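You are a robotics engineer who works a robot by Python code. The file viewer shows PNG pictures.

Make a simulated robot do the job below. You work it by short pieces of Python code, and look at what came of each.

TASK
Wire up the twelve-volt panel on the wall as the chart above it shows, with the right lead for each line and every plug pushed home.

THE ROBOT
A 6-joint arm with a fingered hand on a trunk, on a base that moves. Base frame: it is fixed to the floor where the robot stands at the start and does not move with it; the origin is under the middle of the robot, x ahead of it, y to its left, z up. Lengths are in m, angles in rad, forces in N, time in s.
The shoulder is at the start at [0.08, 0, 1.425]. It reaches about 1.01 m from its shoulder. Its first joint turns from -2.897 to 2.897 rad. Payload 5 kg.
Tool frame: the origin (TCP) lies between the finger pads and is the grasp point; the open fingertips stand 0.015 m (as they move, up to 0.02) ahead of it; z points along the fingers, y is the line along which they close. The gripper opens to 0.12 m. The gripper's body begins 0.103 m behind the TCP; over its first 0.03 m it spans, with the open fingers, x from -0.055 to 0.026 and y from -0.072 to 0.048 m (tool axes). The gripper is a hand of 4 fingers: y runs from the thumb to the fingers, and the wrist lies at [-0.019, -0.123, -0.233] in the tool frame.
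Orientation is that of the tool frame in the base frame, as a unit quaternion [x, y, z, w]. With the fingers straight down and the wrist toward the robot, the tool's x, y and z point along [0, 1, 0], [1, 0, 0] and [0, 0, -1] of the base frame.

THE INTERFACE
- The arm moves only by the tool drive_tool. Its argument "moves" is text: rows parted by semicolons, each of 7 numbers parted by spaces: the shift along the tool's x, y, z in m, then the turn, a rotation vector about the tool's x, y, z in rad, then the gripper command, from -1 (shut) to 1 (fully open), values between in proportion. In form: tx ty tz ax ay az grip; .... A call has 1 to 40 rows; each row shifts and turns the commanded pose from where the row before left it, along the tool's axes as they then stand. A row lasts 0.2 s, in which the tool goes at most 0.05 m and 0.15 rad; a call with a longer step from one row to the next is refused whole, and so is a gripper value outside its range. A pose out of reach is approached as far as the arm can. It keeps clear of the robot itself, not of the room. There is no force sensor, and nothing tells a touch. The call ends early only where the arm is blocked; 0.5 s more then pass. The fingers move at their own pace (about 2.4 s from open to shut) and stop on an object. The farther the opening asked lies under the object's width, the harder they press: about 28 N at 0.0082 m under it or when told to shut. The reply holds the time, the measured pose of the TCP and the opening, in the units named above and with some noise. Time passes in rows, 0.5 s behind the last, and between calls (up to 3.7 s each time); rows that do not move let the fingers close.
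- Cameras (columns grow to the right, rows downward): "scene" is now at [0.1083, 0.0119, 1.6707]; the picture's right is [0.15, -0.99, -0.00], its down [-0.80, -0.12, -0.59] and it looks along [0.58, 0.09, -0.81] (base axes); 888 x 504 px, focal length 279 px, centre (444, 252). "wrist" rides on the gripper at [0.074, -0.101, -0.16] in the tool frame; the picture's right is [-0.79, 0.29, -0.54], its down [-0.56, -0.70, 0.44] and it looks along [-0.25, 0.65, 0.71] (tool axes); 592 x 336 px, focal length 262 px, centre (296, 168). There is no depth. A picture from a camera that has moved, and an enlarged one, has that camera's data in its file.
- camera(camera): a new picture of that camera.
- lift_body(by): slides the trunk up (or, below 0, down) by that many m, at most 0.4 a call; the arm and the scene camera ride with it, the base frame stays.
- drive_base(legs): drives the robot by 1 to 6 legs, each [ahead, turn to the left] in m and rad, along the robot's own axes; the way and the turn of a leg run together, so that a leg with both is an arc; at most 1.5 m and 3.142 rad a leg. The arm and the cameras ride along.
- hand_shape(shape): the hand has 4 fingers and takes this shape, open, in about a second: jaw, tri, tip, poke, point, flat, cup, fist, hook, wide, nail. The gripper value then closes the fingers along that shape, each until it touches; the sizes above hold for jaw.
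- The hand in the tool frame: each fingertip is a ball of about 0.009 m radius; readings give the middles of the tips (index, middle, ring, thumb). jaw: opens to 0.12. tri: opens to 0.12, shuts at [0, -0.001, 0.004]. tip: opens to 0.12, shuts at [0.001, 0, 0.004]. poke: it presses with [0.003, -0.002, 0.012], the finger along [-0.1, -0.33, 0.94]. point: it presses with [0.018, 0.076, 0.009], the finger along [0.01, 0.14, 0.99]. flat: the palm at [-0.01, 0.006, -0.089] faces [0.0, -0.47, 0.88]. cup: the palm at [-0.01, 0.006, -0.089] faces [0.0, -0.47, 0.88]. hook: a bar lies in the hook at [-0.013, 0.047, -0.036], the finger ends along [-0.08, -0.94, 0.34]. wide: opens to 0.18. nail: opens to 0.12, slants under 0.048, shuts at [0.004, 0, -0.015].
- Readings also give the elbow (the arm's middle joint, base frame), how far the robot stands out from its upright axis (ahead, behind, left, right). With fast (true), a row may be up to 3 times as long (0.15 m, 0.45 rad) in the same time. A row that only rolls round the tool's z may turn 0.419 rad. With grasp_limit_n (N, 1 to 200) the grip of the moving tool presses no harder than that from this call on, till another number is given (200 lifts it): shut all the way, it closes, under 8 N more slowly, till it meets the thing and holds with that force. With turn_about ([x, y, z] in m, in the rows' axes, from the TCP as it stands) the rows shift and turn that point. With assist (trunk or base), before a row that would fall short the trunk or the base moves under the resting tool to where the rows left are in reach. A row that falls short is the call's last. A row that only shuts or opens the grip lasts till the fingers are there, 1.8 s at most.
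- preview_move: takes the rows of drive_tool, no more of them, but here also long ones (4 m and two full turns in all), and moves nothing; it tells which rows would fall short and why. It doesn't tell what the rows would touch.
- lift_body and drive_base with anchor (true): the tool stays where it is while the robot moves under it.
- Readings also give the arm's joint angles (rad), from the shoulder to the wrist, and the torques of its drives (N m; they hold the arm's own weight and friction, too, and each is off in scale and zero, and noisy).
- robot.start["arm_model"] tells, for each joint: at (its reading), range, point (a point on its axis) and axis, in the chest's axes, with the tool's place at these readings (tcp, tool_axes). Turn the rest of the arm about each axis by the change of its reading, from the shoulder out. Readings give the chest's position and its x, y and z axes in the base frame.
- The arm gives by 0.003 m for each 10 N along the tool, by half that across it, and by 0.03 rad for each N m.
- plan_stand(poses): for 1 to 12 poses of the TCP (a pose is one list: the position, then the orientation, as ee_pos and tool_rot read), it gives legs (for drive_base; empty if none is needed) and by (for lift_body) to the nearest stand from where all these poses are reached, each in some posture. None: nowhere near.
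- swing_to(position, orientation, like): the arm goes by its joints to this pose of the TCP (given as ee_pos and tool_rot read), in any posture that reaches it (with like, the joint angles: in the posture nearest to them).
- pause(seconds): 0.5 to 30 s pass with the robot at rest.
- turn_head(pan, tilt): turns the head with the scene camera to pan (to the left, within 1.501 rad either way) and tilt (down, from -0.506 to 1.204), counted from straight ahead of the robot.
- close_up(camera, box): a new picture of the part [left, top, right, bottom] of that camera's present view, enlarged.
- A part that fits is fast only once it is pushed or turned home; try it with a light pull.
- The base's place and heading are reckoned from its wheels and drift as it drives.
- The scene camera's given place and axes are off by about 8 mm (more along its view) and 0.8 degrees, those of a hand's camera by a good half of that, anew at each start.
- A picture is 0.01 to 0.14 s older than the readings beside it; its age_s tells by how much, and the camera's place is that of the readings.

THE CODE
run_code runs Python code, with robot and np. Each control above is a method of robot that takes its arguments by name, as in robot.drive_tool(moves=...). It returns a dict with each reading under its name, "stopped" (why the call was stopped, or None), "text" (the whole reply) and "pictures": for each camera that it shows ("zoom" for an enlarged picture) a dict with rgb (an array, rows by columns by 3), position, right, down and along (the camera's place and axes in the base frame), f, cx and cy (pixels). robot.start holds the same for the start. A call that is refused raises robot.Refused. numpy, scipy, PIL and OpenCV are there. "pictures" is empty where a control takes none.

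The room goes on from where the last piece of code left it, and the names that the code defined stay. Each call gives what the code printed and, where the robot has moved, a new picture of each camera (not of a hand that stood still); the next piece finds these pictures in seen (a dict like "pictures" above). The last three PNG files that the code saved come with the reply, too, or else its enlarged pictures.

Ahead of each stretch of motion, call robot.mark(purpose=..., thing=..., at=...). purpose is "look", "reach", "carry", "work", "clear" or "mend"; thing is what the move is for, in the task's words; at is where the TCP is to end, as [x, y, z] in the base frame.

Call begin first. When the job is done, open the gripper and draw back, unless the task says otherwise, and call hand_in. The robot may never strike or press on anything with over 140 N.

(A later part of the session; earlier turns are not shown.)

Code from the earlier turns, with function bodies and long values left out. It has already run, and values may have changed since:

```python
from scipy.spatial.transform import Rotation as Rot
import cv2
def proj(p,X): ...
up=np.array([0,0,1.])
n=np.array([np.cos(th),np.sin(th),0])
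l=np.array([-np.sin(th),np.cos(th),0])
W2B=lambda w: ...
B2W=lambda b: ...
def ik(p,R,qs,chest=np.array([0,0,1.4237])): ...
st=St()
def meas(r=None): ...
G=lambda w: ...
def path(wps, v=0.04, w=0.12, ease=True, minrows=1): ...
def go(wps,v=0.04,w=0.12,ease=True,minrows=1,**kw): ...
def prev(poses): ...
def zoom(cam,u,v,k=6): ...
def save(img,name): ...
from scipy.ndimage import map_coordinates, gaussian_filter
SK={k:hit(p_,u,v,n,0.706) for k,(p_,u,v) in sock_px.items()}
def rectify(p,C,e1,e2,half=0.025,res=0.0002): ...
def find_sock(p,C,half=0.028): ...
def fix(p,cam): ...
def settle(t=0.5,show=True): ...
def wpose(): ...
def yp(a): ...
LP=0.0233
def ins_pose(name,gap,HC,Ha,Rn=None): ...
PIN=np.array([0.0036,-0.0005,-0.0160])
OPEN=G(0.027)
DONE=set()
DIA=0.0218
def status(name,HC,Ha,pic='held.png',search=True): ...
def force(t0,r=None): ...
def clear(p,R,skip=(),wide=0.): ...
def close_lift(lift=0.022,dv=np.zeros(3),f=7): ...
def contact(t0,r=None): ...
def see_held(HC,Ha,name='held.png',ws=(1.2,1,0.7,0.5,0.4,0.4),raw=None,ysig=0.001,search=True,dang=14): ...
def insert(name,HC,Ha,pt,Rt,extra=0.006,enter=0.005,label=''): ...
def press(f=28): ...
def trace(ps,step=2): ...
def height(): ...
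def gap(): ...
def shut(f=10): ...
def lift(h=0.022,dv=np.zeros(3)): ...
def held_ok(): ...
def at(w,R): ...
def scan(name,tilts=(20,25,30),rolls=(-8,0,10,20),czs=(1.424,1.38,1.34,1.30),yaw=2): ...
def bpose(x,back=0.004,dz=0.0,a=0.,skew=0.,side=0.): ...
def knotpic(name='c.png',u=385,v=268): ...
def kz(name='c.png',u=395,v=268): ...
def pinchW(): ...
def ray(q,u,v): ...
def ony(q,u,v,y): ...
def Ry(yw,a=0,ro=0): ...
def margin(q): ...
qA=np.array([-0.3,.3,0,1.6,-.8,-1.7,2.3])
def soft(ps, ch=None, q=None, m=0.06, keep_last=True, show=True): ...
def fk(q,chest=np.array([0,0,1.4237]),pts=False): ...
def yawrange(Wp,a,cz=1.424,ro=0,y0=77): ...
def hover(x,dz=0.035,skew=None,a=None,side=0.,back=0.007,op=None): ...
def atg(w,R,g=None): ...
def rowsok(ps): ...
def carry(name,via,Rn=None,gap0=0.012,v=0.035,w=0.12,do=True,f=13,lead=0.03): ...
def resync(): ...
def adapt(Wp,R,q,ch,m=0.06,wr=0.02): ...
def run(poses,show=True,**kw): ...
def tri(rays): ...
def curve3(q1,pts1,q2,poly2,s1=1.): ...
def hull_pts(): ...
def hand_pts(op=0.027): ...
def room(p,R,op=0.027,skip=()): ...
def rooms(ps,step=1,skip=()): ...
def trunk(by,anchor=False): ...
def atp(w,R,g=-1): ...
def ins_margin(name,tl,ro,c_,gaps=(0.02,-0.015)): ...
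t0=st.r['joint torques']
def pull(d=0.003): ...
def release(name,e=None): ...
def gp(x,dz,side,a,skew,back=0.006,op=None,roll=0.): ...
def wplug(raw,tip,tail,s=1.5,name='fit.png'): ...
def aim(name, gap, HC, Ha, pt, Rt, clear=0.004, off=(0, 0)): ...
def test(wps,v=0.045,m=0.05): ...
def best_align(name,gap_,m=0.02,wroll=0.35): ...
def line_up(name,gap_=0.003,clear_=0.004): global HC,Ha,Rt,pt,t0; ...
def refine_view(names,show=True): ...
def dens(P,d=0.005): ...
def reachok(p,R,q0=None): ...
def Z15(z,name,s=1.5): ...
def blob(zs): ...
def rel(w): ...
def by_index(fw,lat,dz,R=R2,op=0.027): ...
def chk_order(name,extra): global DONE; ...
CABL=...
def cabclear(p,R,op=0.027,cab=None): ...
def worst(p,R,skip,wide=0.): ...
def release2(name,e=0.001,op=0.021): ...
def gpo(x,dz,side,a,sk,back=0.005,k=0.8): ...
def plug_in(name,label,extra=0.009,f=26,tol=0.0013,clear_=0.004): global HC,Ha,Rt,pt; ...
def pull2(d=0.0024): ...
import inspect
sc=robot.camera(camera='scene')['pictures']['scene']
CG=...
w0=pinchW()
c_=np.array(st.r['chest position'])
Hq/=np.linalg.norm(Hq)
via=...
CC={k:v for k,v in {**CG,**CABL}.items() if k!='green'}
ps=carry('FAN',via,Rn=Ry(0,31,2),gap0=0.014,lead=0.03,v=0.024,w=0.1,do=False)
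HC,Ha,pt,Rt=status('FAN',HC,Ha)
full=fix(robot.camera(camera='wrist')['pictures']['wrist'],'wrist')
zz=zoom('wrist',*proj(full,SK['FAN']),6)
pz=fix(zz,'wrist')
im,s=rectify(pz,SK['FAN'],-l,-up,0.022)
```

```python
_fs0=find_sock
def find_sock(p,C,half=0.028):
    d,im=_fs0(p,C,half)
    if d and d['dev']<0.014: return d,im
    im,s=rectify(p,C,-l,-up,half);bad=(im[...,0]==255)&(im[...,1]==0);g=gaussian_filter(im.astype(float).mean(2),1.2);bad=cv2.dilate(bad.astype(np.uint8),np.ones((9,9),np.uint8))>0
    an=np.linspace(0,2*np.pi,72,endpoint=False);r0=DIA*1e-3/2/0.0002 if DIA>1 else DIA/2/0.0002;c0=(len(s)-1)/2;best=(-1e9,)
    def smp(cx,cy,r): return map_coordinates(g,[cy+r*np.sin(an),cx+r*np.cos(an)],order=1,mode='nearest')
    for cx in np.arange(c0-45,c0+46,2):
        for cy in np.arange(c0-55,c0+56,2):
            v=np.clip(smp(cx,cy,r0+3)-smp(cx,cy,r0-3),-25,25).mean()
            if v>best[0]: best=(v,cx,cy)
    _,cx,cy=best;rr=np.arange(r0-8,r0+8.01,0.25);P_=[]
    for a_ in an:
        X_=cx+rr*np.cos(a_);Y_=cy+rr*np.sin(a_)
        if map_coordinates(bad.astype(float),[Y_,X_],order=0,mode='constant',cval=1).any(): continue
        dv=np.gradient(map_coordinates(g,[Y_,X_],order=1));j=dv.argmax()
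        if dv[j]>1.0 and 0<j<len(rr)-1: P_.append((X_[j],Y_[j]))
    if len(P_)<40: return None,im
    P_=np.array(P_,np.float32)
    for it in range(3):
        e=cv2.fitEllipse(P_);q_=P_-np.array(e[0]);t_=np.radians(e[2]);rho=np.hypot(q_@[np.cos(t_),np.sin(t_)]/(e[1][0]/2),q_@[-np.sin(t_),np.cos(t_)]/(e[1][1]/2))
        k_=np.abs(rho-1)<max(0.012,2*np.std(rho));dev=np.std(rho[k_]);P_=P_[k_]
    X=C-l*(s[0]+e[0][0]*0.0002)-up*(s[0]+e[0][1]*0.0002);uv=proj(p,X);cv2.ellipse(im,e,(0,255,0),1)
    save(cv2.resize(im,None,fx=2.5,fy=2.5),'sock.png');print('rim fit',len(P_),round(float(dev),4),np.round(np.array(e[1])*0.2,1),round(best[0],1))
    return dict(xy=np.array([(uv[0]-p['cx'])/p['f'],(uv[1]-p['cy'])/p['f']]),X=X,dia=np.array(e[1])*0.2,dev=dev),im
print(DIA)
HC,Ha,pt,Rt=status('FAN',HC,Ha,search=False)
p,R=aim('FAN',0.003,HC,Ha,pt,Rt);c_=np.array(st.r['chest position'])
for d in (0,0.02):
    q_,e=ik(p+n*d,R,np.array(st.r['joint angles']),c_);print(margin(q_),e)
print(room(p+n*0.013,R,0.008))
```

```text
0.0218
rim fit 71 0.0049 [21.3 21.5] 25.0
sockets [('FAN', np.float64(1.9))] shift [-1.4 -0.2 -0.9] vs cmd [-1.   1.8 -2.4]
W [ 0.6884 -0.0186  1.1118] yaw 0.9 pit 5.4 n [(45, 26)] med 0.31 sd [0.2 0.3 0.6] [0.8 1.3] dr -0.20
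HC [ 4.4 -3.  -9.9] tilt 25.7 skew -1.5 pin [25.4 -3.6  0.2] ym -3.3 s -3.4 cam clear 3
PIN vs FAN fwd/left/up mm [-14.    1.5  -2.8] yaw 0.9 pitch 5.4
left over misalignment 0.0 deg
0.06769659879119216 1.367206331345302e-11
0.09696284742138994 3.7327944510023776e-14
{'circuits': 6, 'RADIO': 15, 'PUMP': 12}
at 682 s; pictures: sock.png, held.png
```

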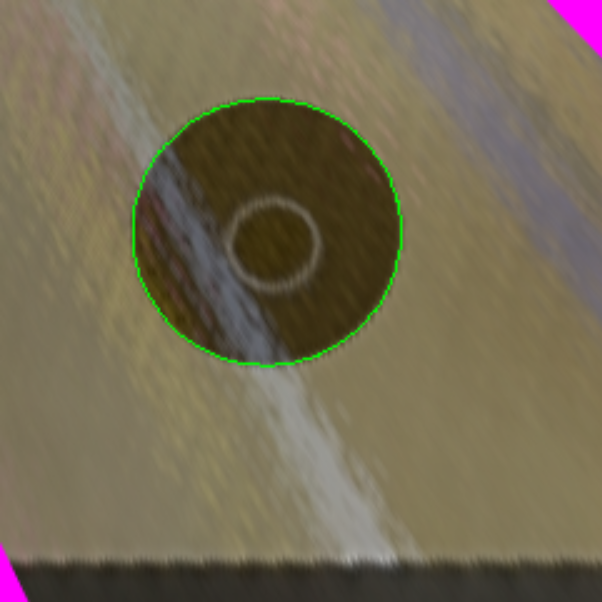

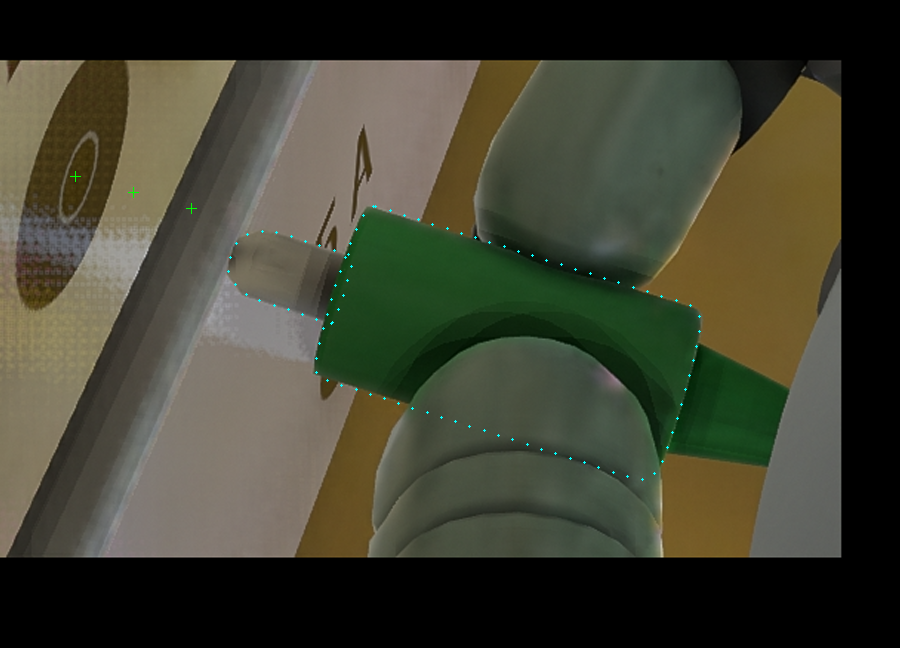

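```python
ok=plug_in('FAN','green');print(ok)
```

```text
left over misalignment 0.0 deg
rim fit 58 0.009 [20.8 21. ] 19.5
sockets [('FAN', np.float64(2.6))] shift [-1.3  0.3 -1. ] vs cmd [-0.5  1.  -2.3]
W [ 0.6998 -0.021   1.1169] yaw -0.4 pit -0.7 n [(44, 26)] med 0.31 sd [0.1 0.4 0.7] [0.8 1.3] dr -0.21
HC [ 4.4 -3.  -9.9] tilt 25.9 skew -1.3 pin [25.3 -3.5  0.2] ym -3.3 s -3.4 cam clear 4
PIN vs FAN fwd/left/up mm [-2.4 -1.  -0.2] yaw -0.4 pitch -0.7
free offset 1.1
entered [2.9 1.5 0.8] [ 0.3  0.4 -1.5]
W [ 0.7028 -0.0202  1.1154] yaw -3.0 pit -10.0 n [(46, 23)] med 0.37 sd [0.1 0.4 0.8] [0.9 1.4] dr -0.16
HC [ 2.8 -2.4 -9.4] tilt 35.3 skew 1.6 pin [21.8 -1.8  4. ] ym -3.3 s -3.1 cam clear 34
pin now [ 0.3 -1.3 -5.5] angle 10.5
NOT entered
False
at 685 s; pictures: scene, wrist, sock.png, held.png, b.png
```

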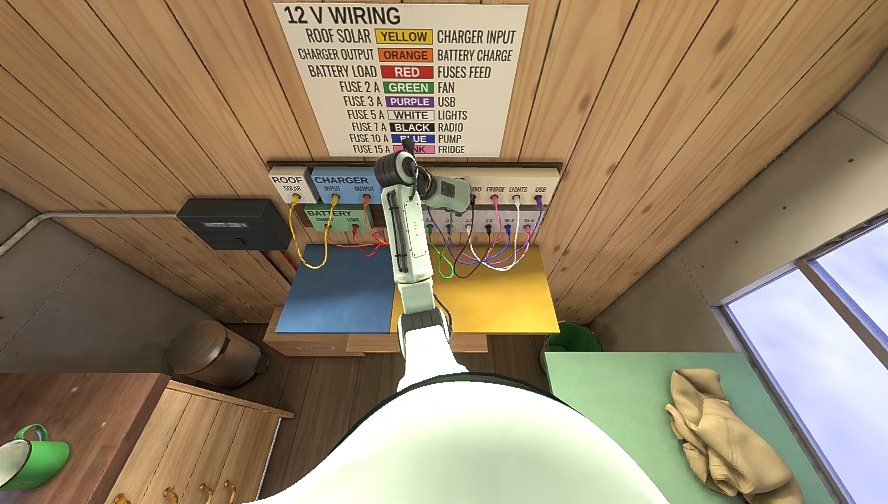

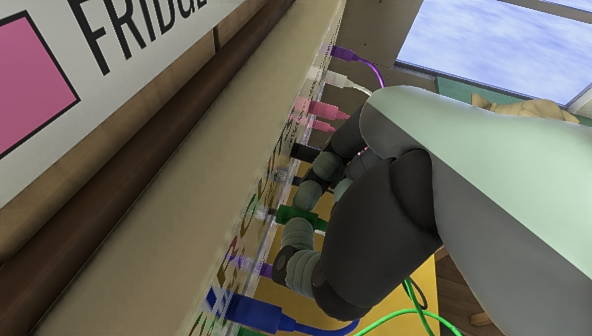

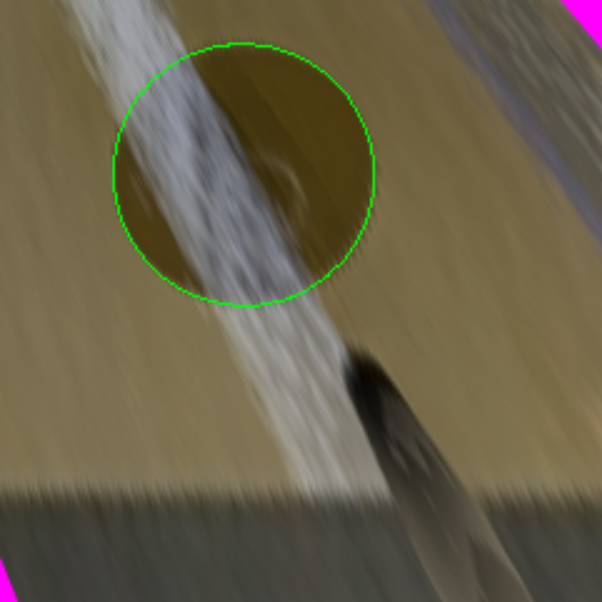

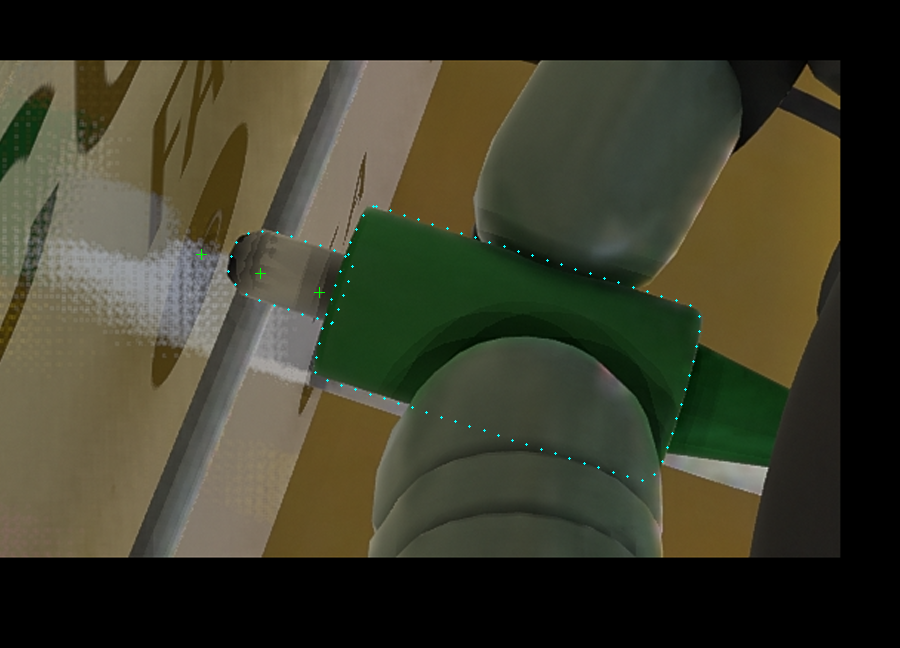

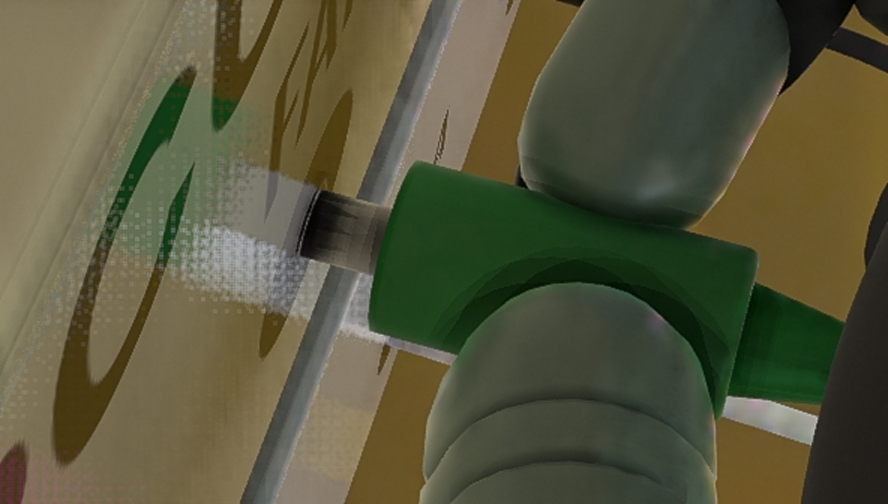

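```python
src=inspect.getsource(see_held).replace('def see_held(','def see_body(').replace("p['keep']=lambda m,uv:","p['keep']=lambda m,uv:(m[:,0]<0.0185)&")
exec(src)
for i in range(2):
    H2,a2=see_body(HC+[-0.001,0,0],Ha,'held.png',search=False)
k1=wpose();pr_=st.lastcorr
p2=k1[0]+st.lastcorr[0];R2=st.lastcorr[1]@k1[1]
print('dir',np.degrees(yp(R2@a2)).round(1),'pin',(B2W(p2+R2@(H2+a2*LP)-SK['FAN'])*1000).round(1),'pinch pt',(B2W(p2+R2@(H2+a2*((PIN-H2)@a2))-SK['FAN'])*1000).round(1))
print('cmd',(B2W(st.home-st.p)*1000).round(1))
Z15(zoom('scene',*proj(fix(sc,'scene'),SK['FAN']),6),'a.png')
```

```text
W [ 0.7029 -0.0199  1.116 ] yaw -1.1 pit -6.7 n [(45, 6)] med 0.37 sd [0.1 0.4 0.8] [1.5 2.4] dr -0.20
HC [ 3.1 -2.7 -9.9] tilt 32.0 skew -0.4 pin [22.8 -2.9  2.4] ym -3.3 s -2.8 cam clear 22
W [ 0.7029 -0.0199  1.116 ] yaw -1.1 pit -6.6 n [(45, 6)] med 0.36 sd [0.1 0.4 0.8] [1.4 2.4] dr -0.20
HC [  3.1  -2.8 -10. ] tilt 31.9 skew -0.5 pin [22.9 -2.9  2.3] ym -3.3 s -2.8 cam clear 22
dir [-1.1 -6.6] pin [ 0.5 -0.1 -3.5] pinch pt [-25.4   0.3  -0.5]
cmd [13.2 -0.2 -0.3]
at 685 s; pictures: held.png, a.png
```

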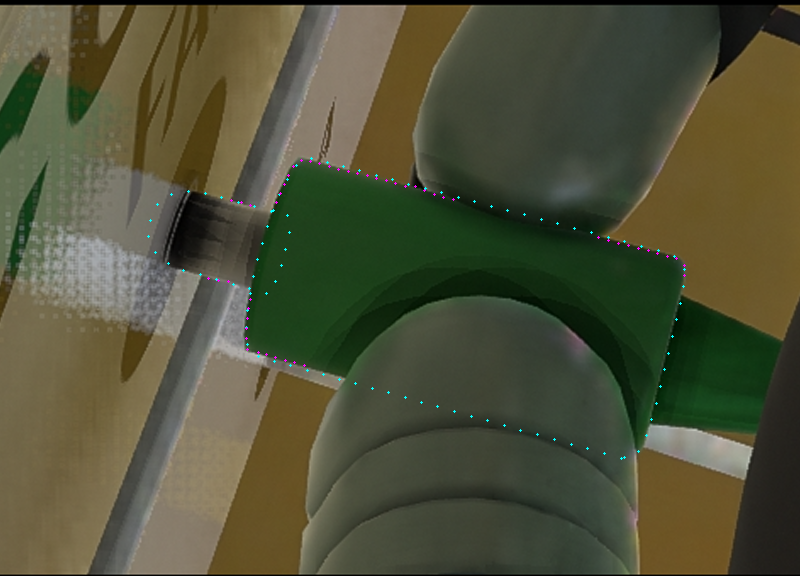

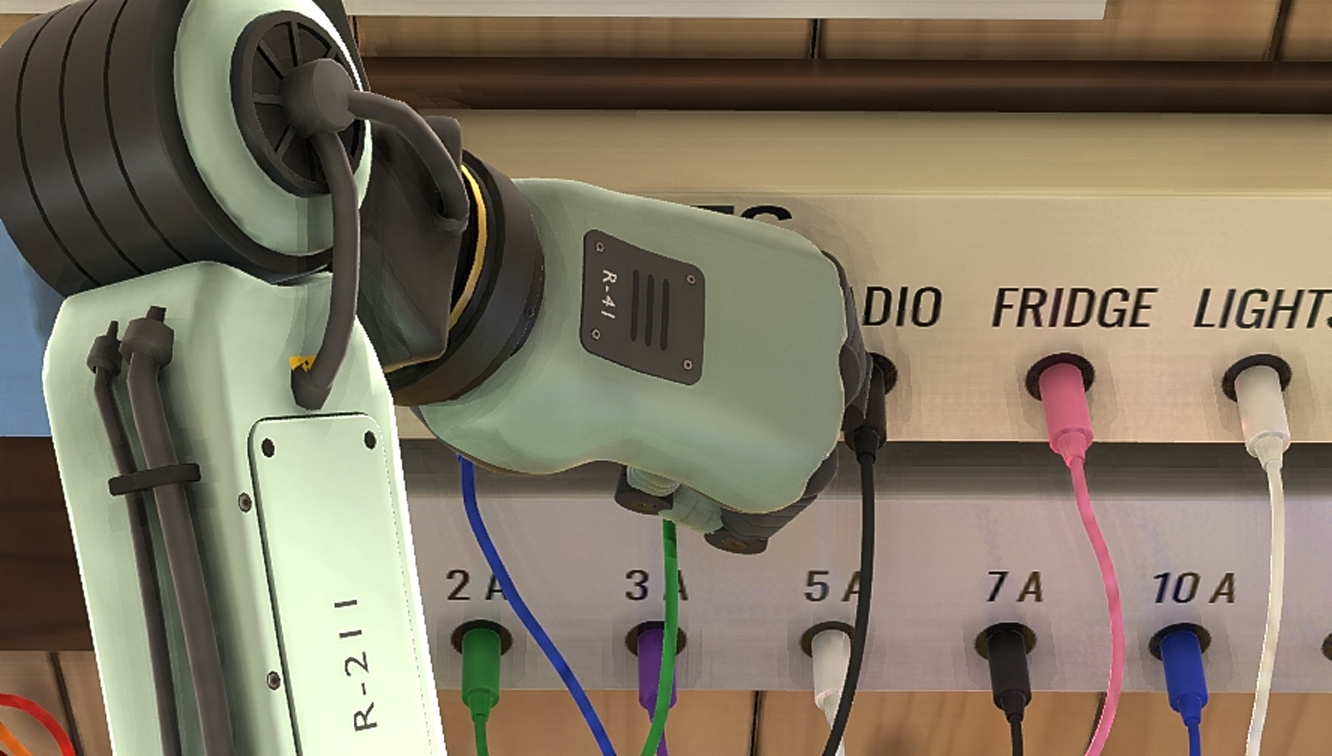

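```python
go([(st.p+n*0.0015-up*0.002,st.R,-1)],v=0.002,ease=False,show=False);print(force(t0),(B2W(meas()[0]-st.p)*1000).round(1))
st.home=st.home-up*0.002
src=inspect.getsource(see_held).replace('def see_held(','def see_body(').replace("p['keep']=lambda m,uv:","p['keep']=lambda m,uv:(m[:,0]<0.0175)&")
exec(src)
H2,a2=see_body(H2,a2,'held.png',search=False)
k1=wpose();p2=k1[0]+st.lastcorr[0];R2=st.lastcorr[1]@k1[1]
print('dir',np.degrees(yp(R2@a2)).round(1),'pin',(B2W(p2+R2@(H2+a2*LP)-SK['FAN'])*1000).round(1),'pinch pt',(B2W(p2+R2@(H2+a2*((PIN-H2)@a2))-SK['FAN'])*1000).round(1))
```

```text
[3.2 2.8 0.8] [-1.8  1.2 -0.7]
W [ 0.7046 -0.0201  1.1142] yaw -1.5 pit -2.9 n [(45, 4)] med 0.32 sd [0.1 0.4 0.8] [1.5 2.5] dr -0.20
HC [ 2.9 -2.3 -9.7] tilt 28.3 skew -0.1 pin [23.4 -2.3  1.3] ym -3.3 s -2.4 cam clear 12
dir [-1.5 -3. ] pin [ 2.4 -0.6 -3.8] pinch pt [-23.2   0.1  -2.5]
at 686 s; pictures: scene, wrist, held.png
```

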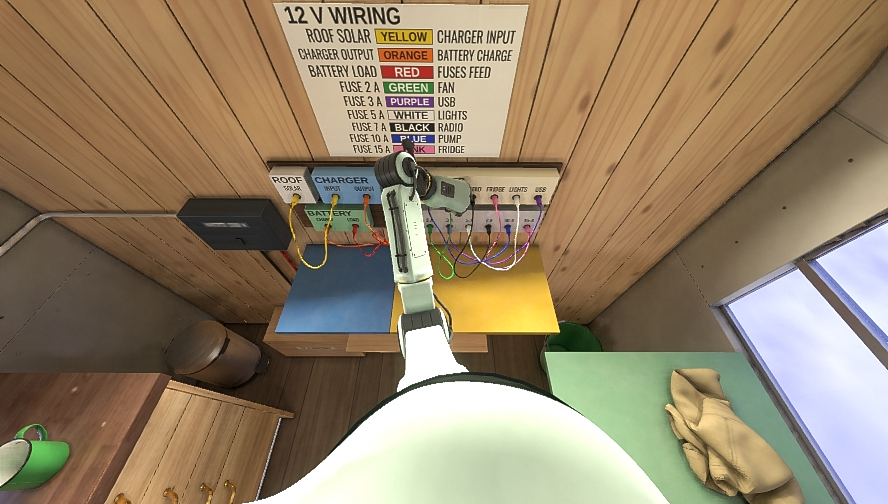

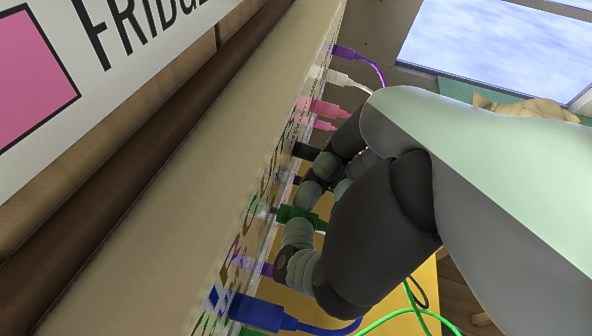

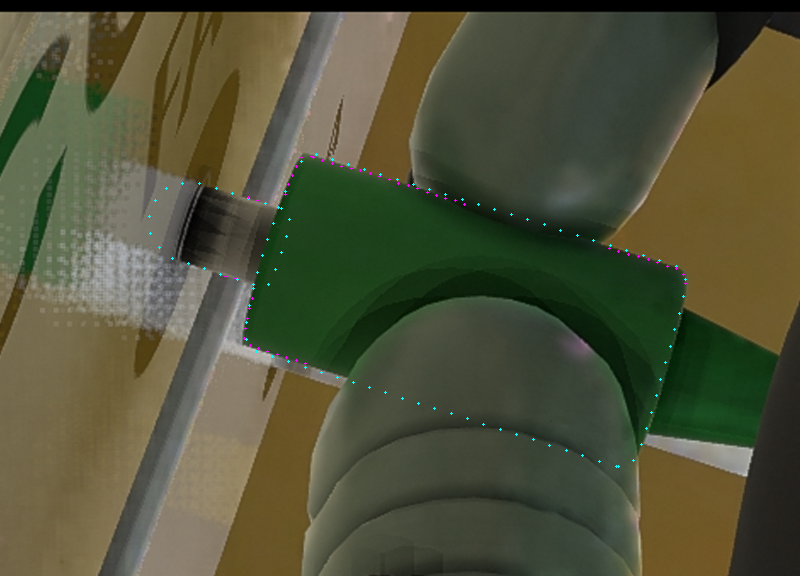

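```python
press(26)
```

```text
pressed [12.9  1.4  2.7] [-5.8  2.4 -1.4] [0.0047, 0.0099, -0.0138] [0.0021, -0.0142, -0.0173]
at 687 s; pictures: scene, wrist, a.png
```

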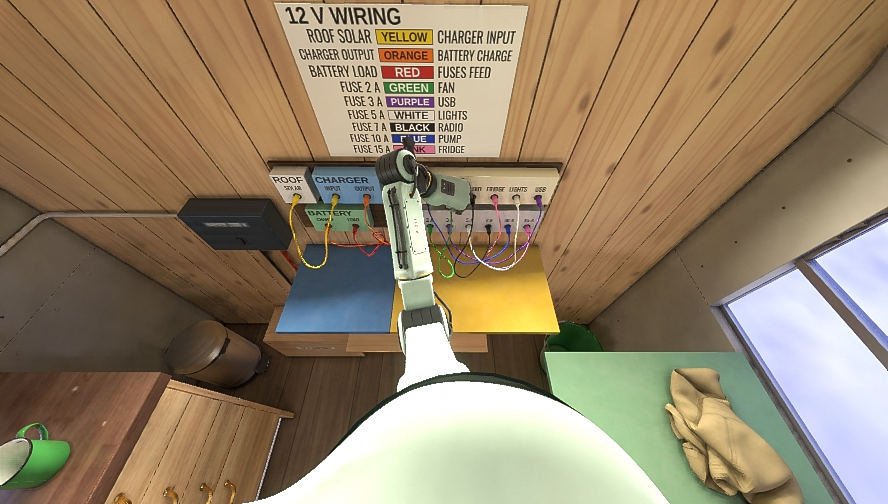

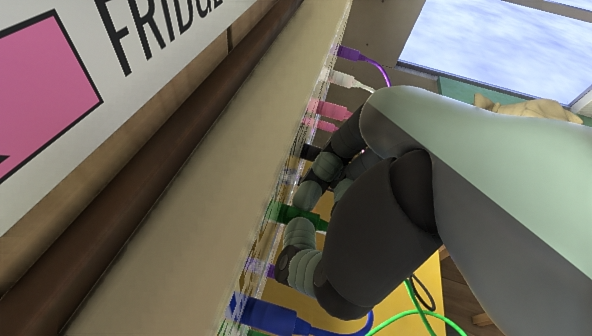

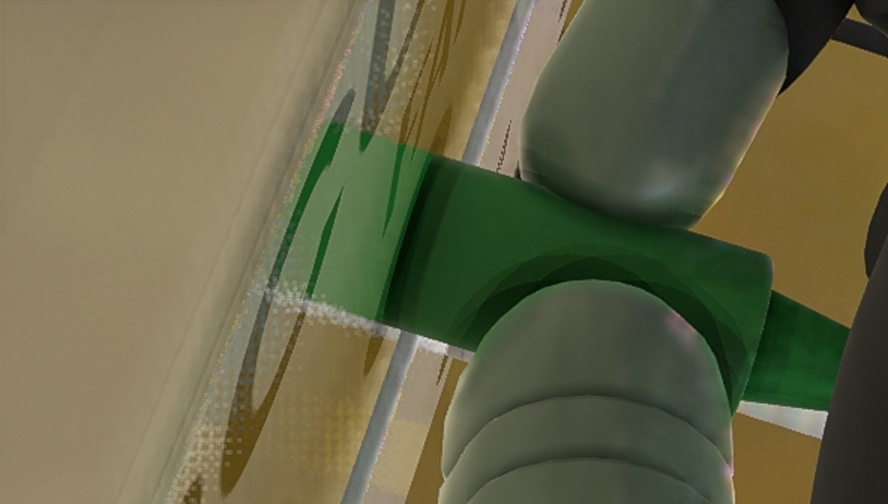

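```python
pull2(0.002)
```

```text
[0.0047, 0.0099, -0.0138] [0.0021, -0.0142, -0.0173]
pull [-4.7  1.3  0.9] [ 0.5  1.4 -1.7] [0.0047, 0.0099, -0.0138] [0.005, -0.0161, -0.0161]
at 688 s; pictures: scene, wrist, b.png
```

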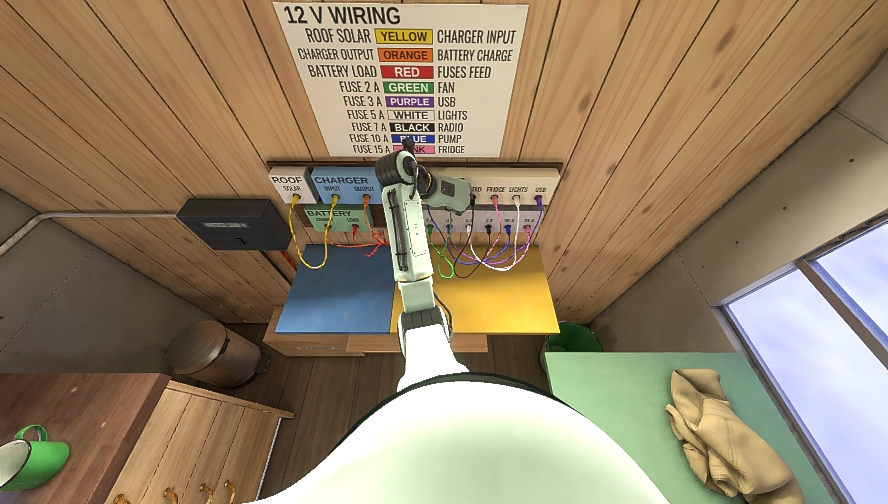

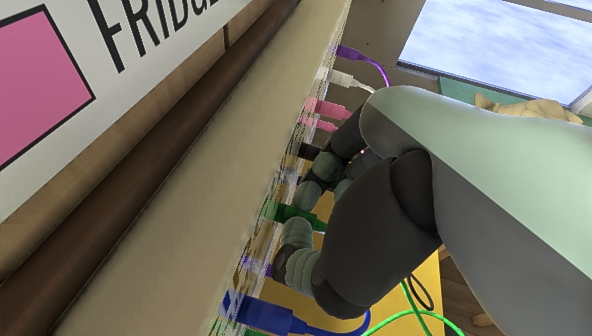

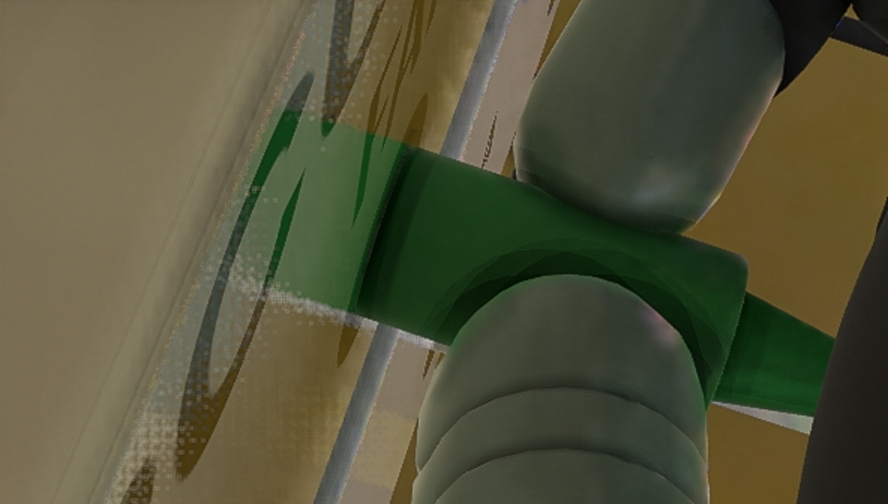

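```python
R0_=st.R.copy();w0=pinchW();print(w0,room(st.p,st.R,0.021))
DONE.add('FAN');release2('FAN',e=0.0013,op=0.020)
R0_=st.R.copy();w0=pinchW()
Rb=Rot.from_rotvec(-l*np.radians(4)).as_matrix()@R0_
ps=soft(path([atg(w0+[-0.016,0.0,0.021],R0_,G(0.020)),atg(w0+[-0.085,0.0,0.03],Rb,OPEN)],v=0.015,w=0.1),m=0.04,keep_last=False);rooms(ps,skip=('FAN',))
run(ps)
```

```text
[ 0.707  -0.0235  1.1211] {'circuits': 7, 'RADIO': 10, 'PUMP': 5}
tips apart 0.0412
lean [0, 0, 1, 2, 2, 3, 3, 4] max dq [0.01 0.04 0.   0.07 0.01 0.03 0.03] end q [-0.42  0.38  0.    2.11 -0.84 -1.97  1.48]
clearances (mm,row) {'circuits': (9, 0), 'RADIO': (14, 0), 'PUMP': (10, 0)}
t 692.2 W [ 0.629  -0.0222  1.1352] err mm [ 0.1  1.7 -0.5] rot err [-0.0004  0.0042 -0.0005] open 0.0257 q [-0.42  0.38  0.    2.11 -0.84 -1.97  1.48] chestz 1.4378
at 692 s; pictures: scene, wrist
```

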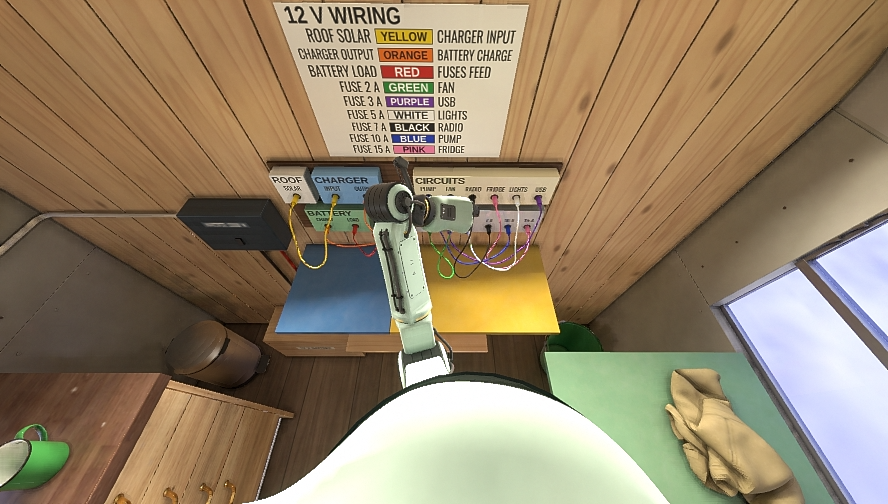

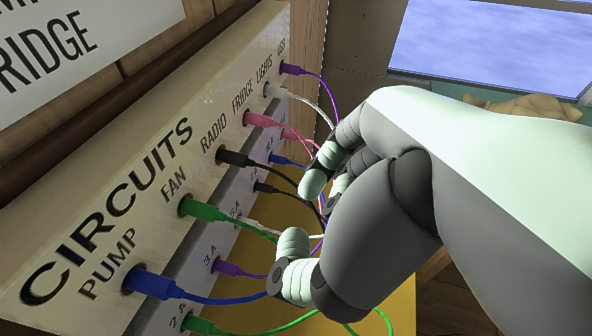

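```python
def sheet(cam,names,fn,half=0.03,cols=4):
    full=fix(robot.camera(camera=cam)['pictures'][cam],cam);Hd,Wd=full['rgb'].shape[:2];ims=[]
    for nm in names:
        C_=SK[nm]-n*0.012;uv=proj(full,C_);dz=(C_-full['position'])@full['along']
        if dz<0.03 or not(2<uv[0]<Wd-2 and 2<uv[1]<Hd-2): print('not in view',nm);continue
        zz=zoom(cam,*uv,float(np.clip(Hd/(2.2*half*full['f']/dz),1.5,6)));q_=fix(zz,cam);u_,v_=proj(q_,C_);h_=half*q_['f']/dz
        s_=330/(2*h_);M=np.array([[s_,0,165-s_*u_],[0,s_,165-s_*v_]]);im=cv2.warpAffine(q_['rgb'],M,(330,330),flags=cv2.INTER_CUBIC)
        im=np.clip(255*(im/255.)**0.75,0,255).astype(np.uint8);cv2.putText(im,nm,(5,322),0,0.7,(255,255,0),2);ims.append(im)
    while len(ims)%cols: ims.append(np.zeros_like(ims[0]))
    save(np.vstack([np.hstack(ims[i:i+cols]) for i in range(0,len(ims),cols)]),fn)
sheet('wrist',['PUMP','FAN','RADIO','FRIDGE','LIGHTS','USB','2A','3A','5A','7A','10A','15A'],'a.png')
```

```text
at 692 s; pictures: a.png
```

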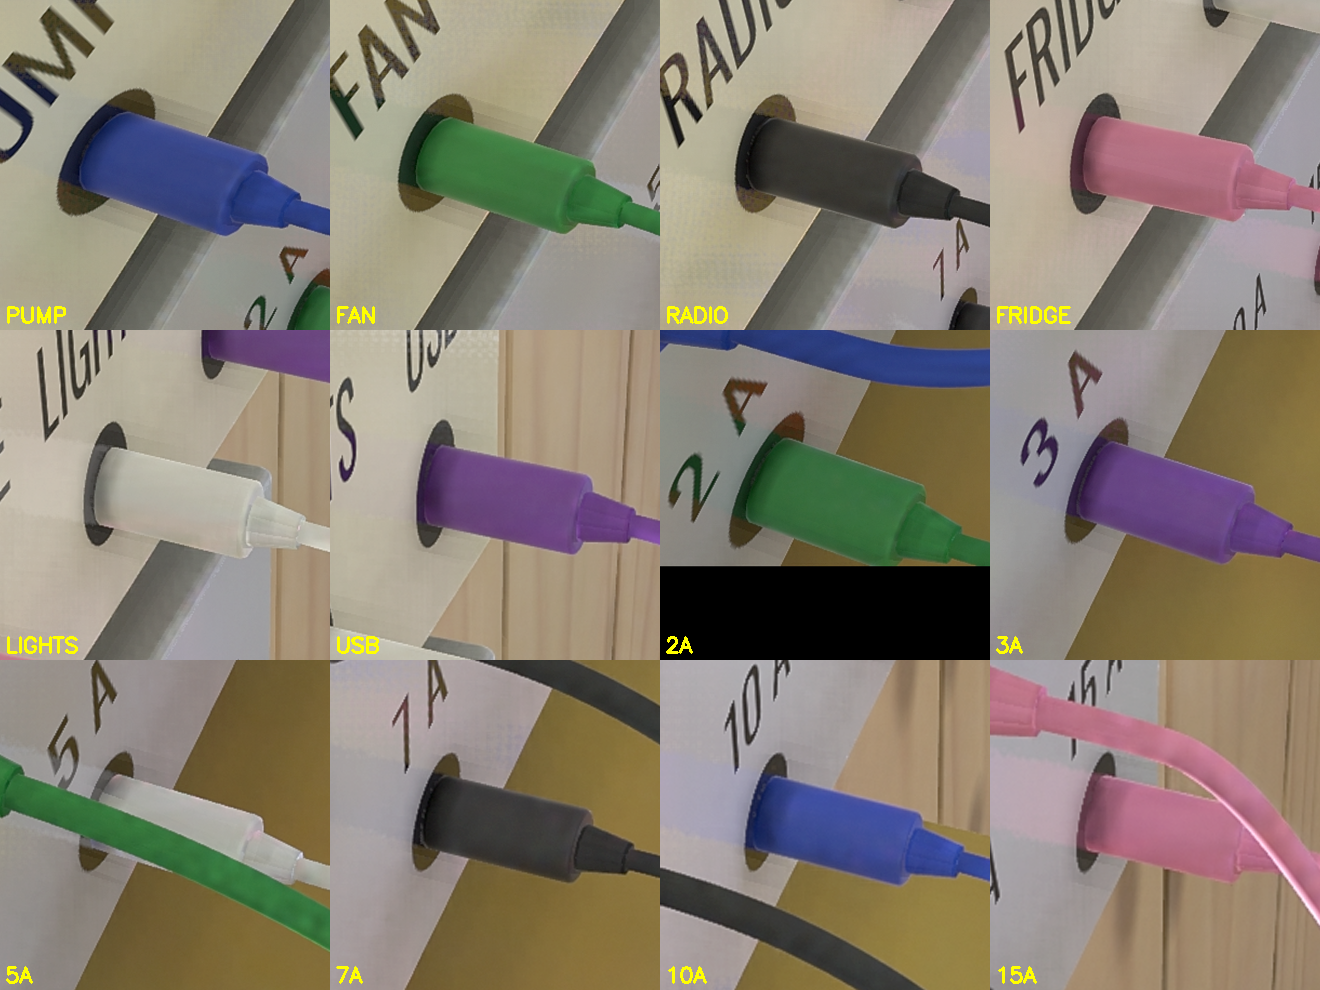

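```python
wq=[atg((0.53,-0.022,1.135),Ry(5,32),OPEN),atg((0.42,-0.02,1.05),Ry(15,30),1.0)]
ps=soft(path(wq,v=0.03,w=0.1),keep_last=False);print(prev(ps)[:120])
robot.mark(purpose='clear',thing='wired panel',at=ps[-1][0].round(3).tolist())
run(ps);settle(1.0,False);print(st.r['fingertips'])
fs=fix(robot.camera(camera='scene')['pictures']['scene'],'scene')
Z15(zoom('scene',*proj(fs,W2B(np.array([0.69,0.08,1.04]))),2.7),'a.png')
sheet('scene',['SOLAR','INPUT','OUTPUT','CHARGE','LOAD','FEED','PUMP','FAN','RADIO','FRIDGE','LIGHTS','USB','2A','3A','5A','7A','10A','15A'],'b.png',half=0.032,cols=6)
```

```text
lean [2, 2, 3, 3, 2, 4, 6, 8, 8] max dq [0.06 0.09 0.   0.09 0.06 0.05 0.08] end q [-0.66 -0.26  0.    2.51 -0.91 -1.86  1.6 ]
every row is in reach
fingertips at the last pose, as now bent (base frame): [[0.427, 0.023, 1.05], [0.386, 0.042, 1.076
t 694.4 W [ 0.4241 -0.0203  1.0319] err mm [-0.7  0.9 -2.5] rot err [-0.0028  0.0016 -0.0024] open 0.0653 q [-0.66 -0.26  0.    2.5  -0.91 -1.86  1.61] chestz 1.4378
[[0.0005, 0.0682, 0.0032], [-0.0113, -0.0051, -0.0545], [-0.0335, -0.0083, -0.0662], [0.0003, -0.0685, 0.0023]]
at 697 s; pictures: scene, wrist, a.png, b.png
```

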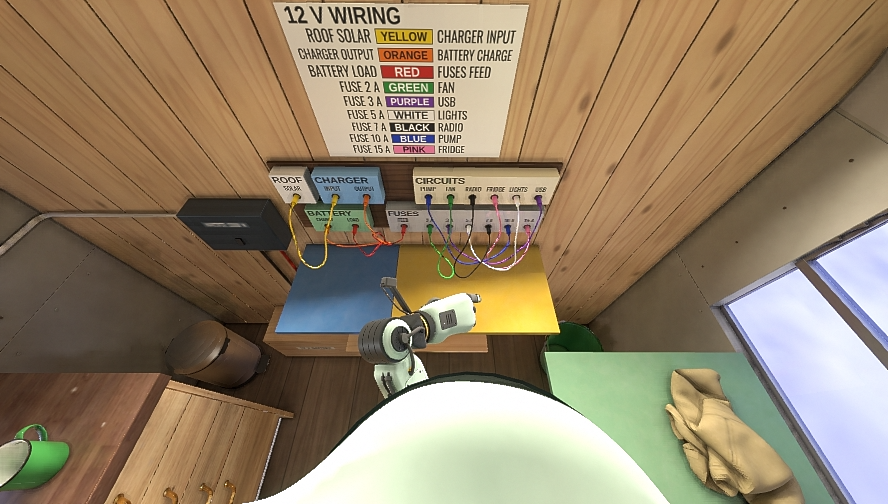

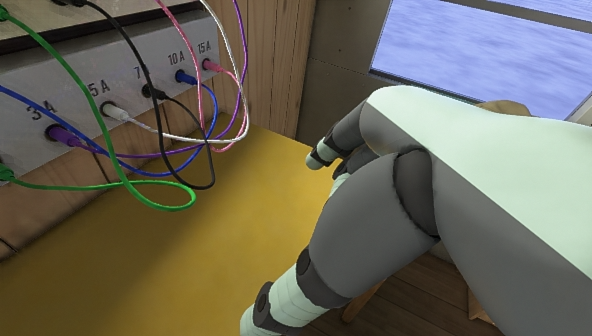

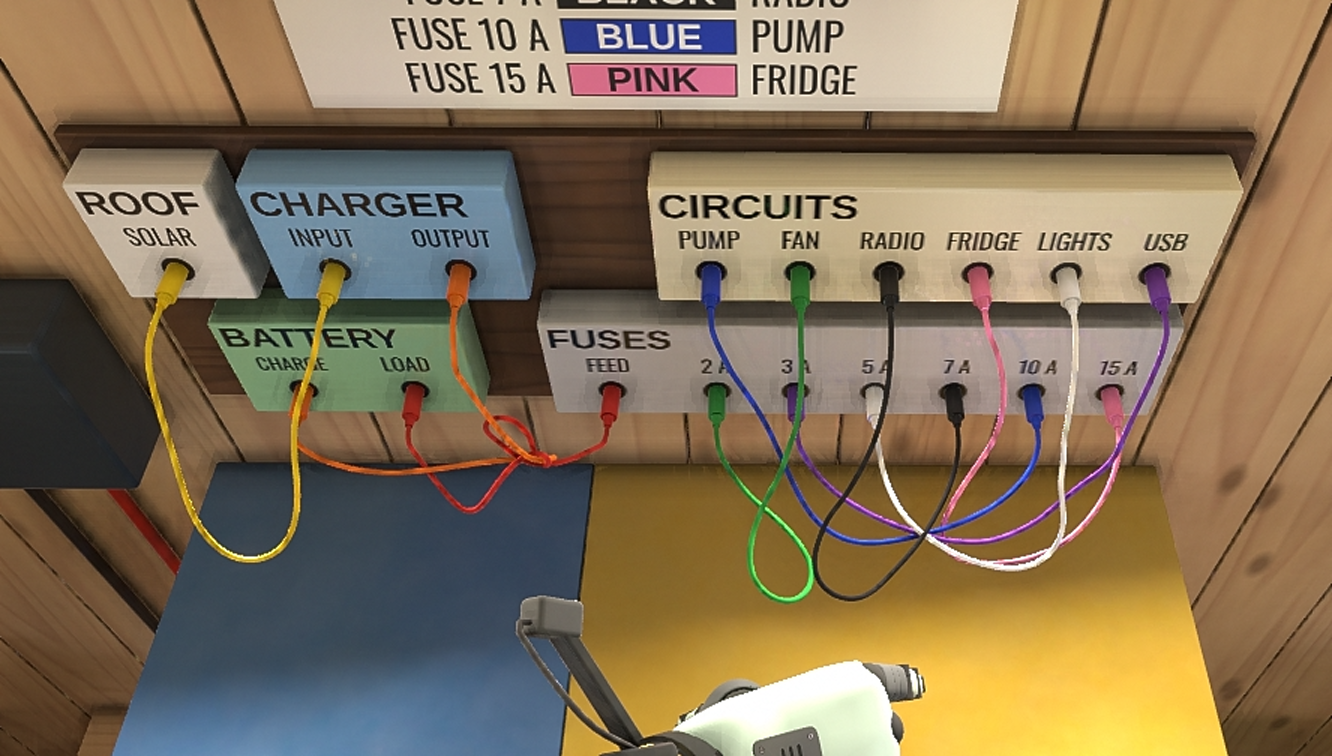

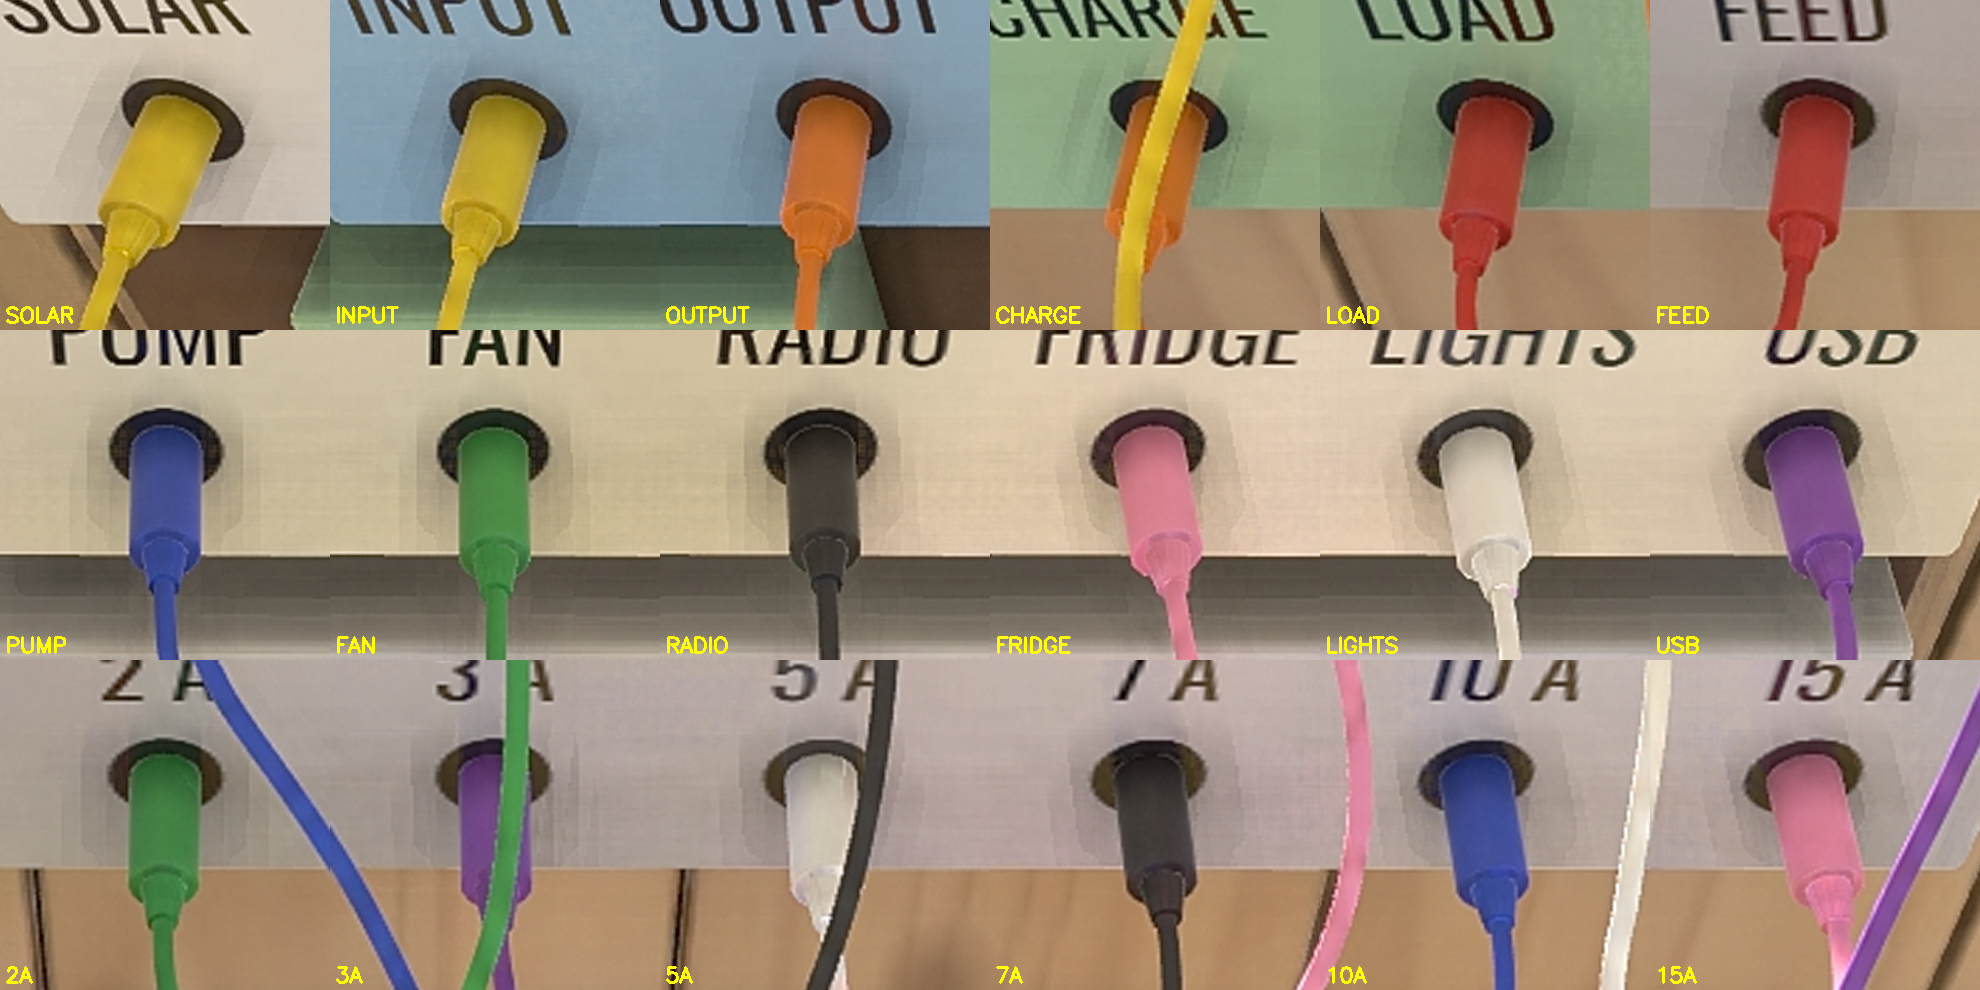

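```python
Z15(zoom('scene',410,140,1.8),'a.png')
now=robot.camera(camera='scene')['pictures']['scene']['rgb'];s0=robot.start['pictures']['scene']['rgb']
save(cv2.resize(np.vstack([s0,now]),None,fx=1.3,fy=1.3,interpolation=cv2.INTER_CUBIC),'b.png')
```

```text
at 699 s; pictures: a.png, b.png
```

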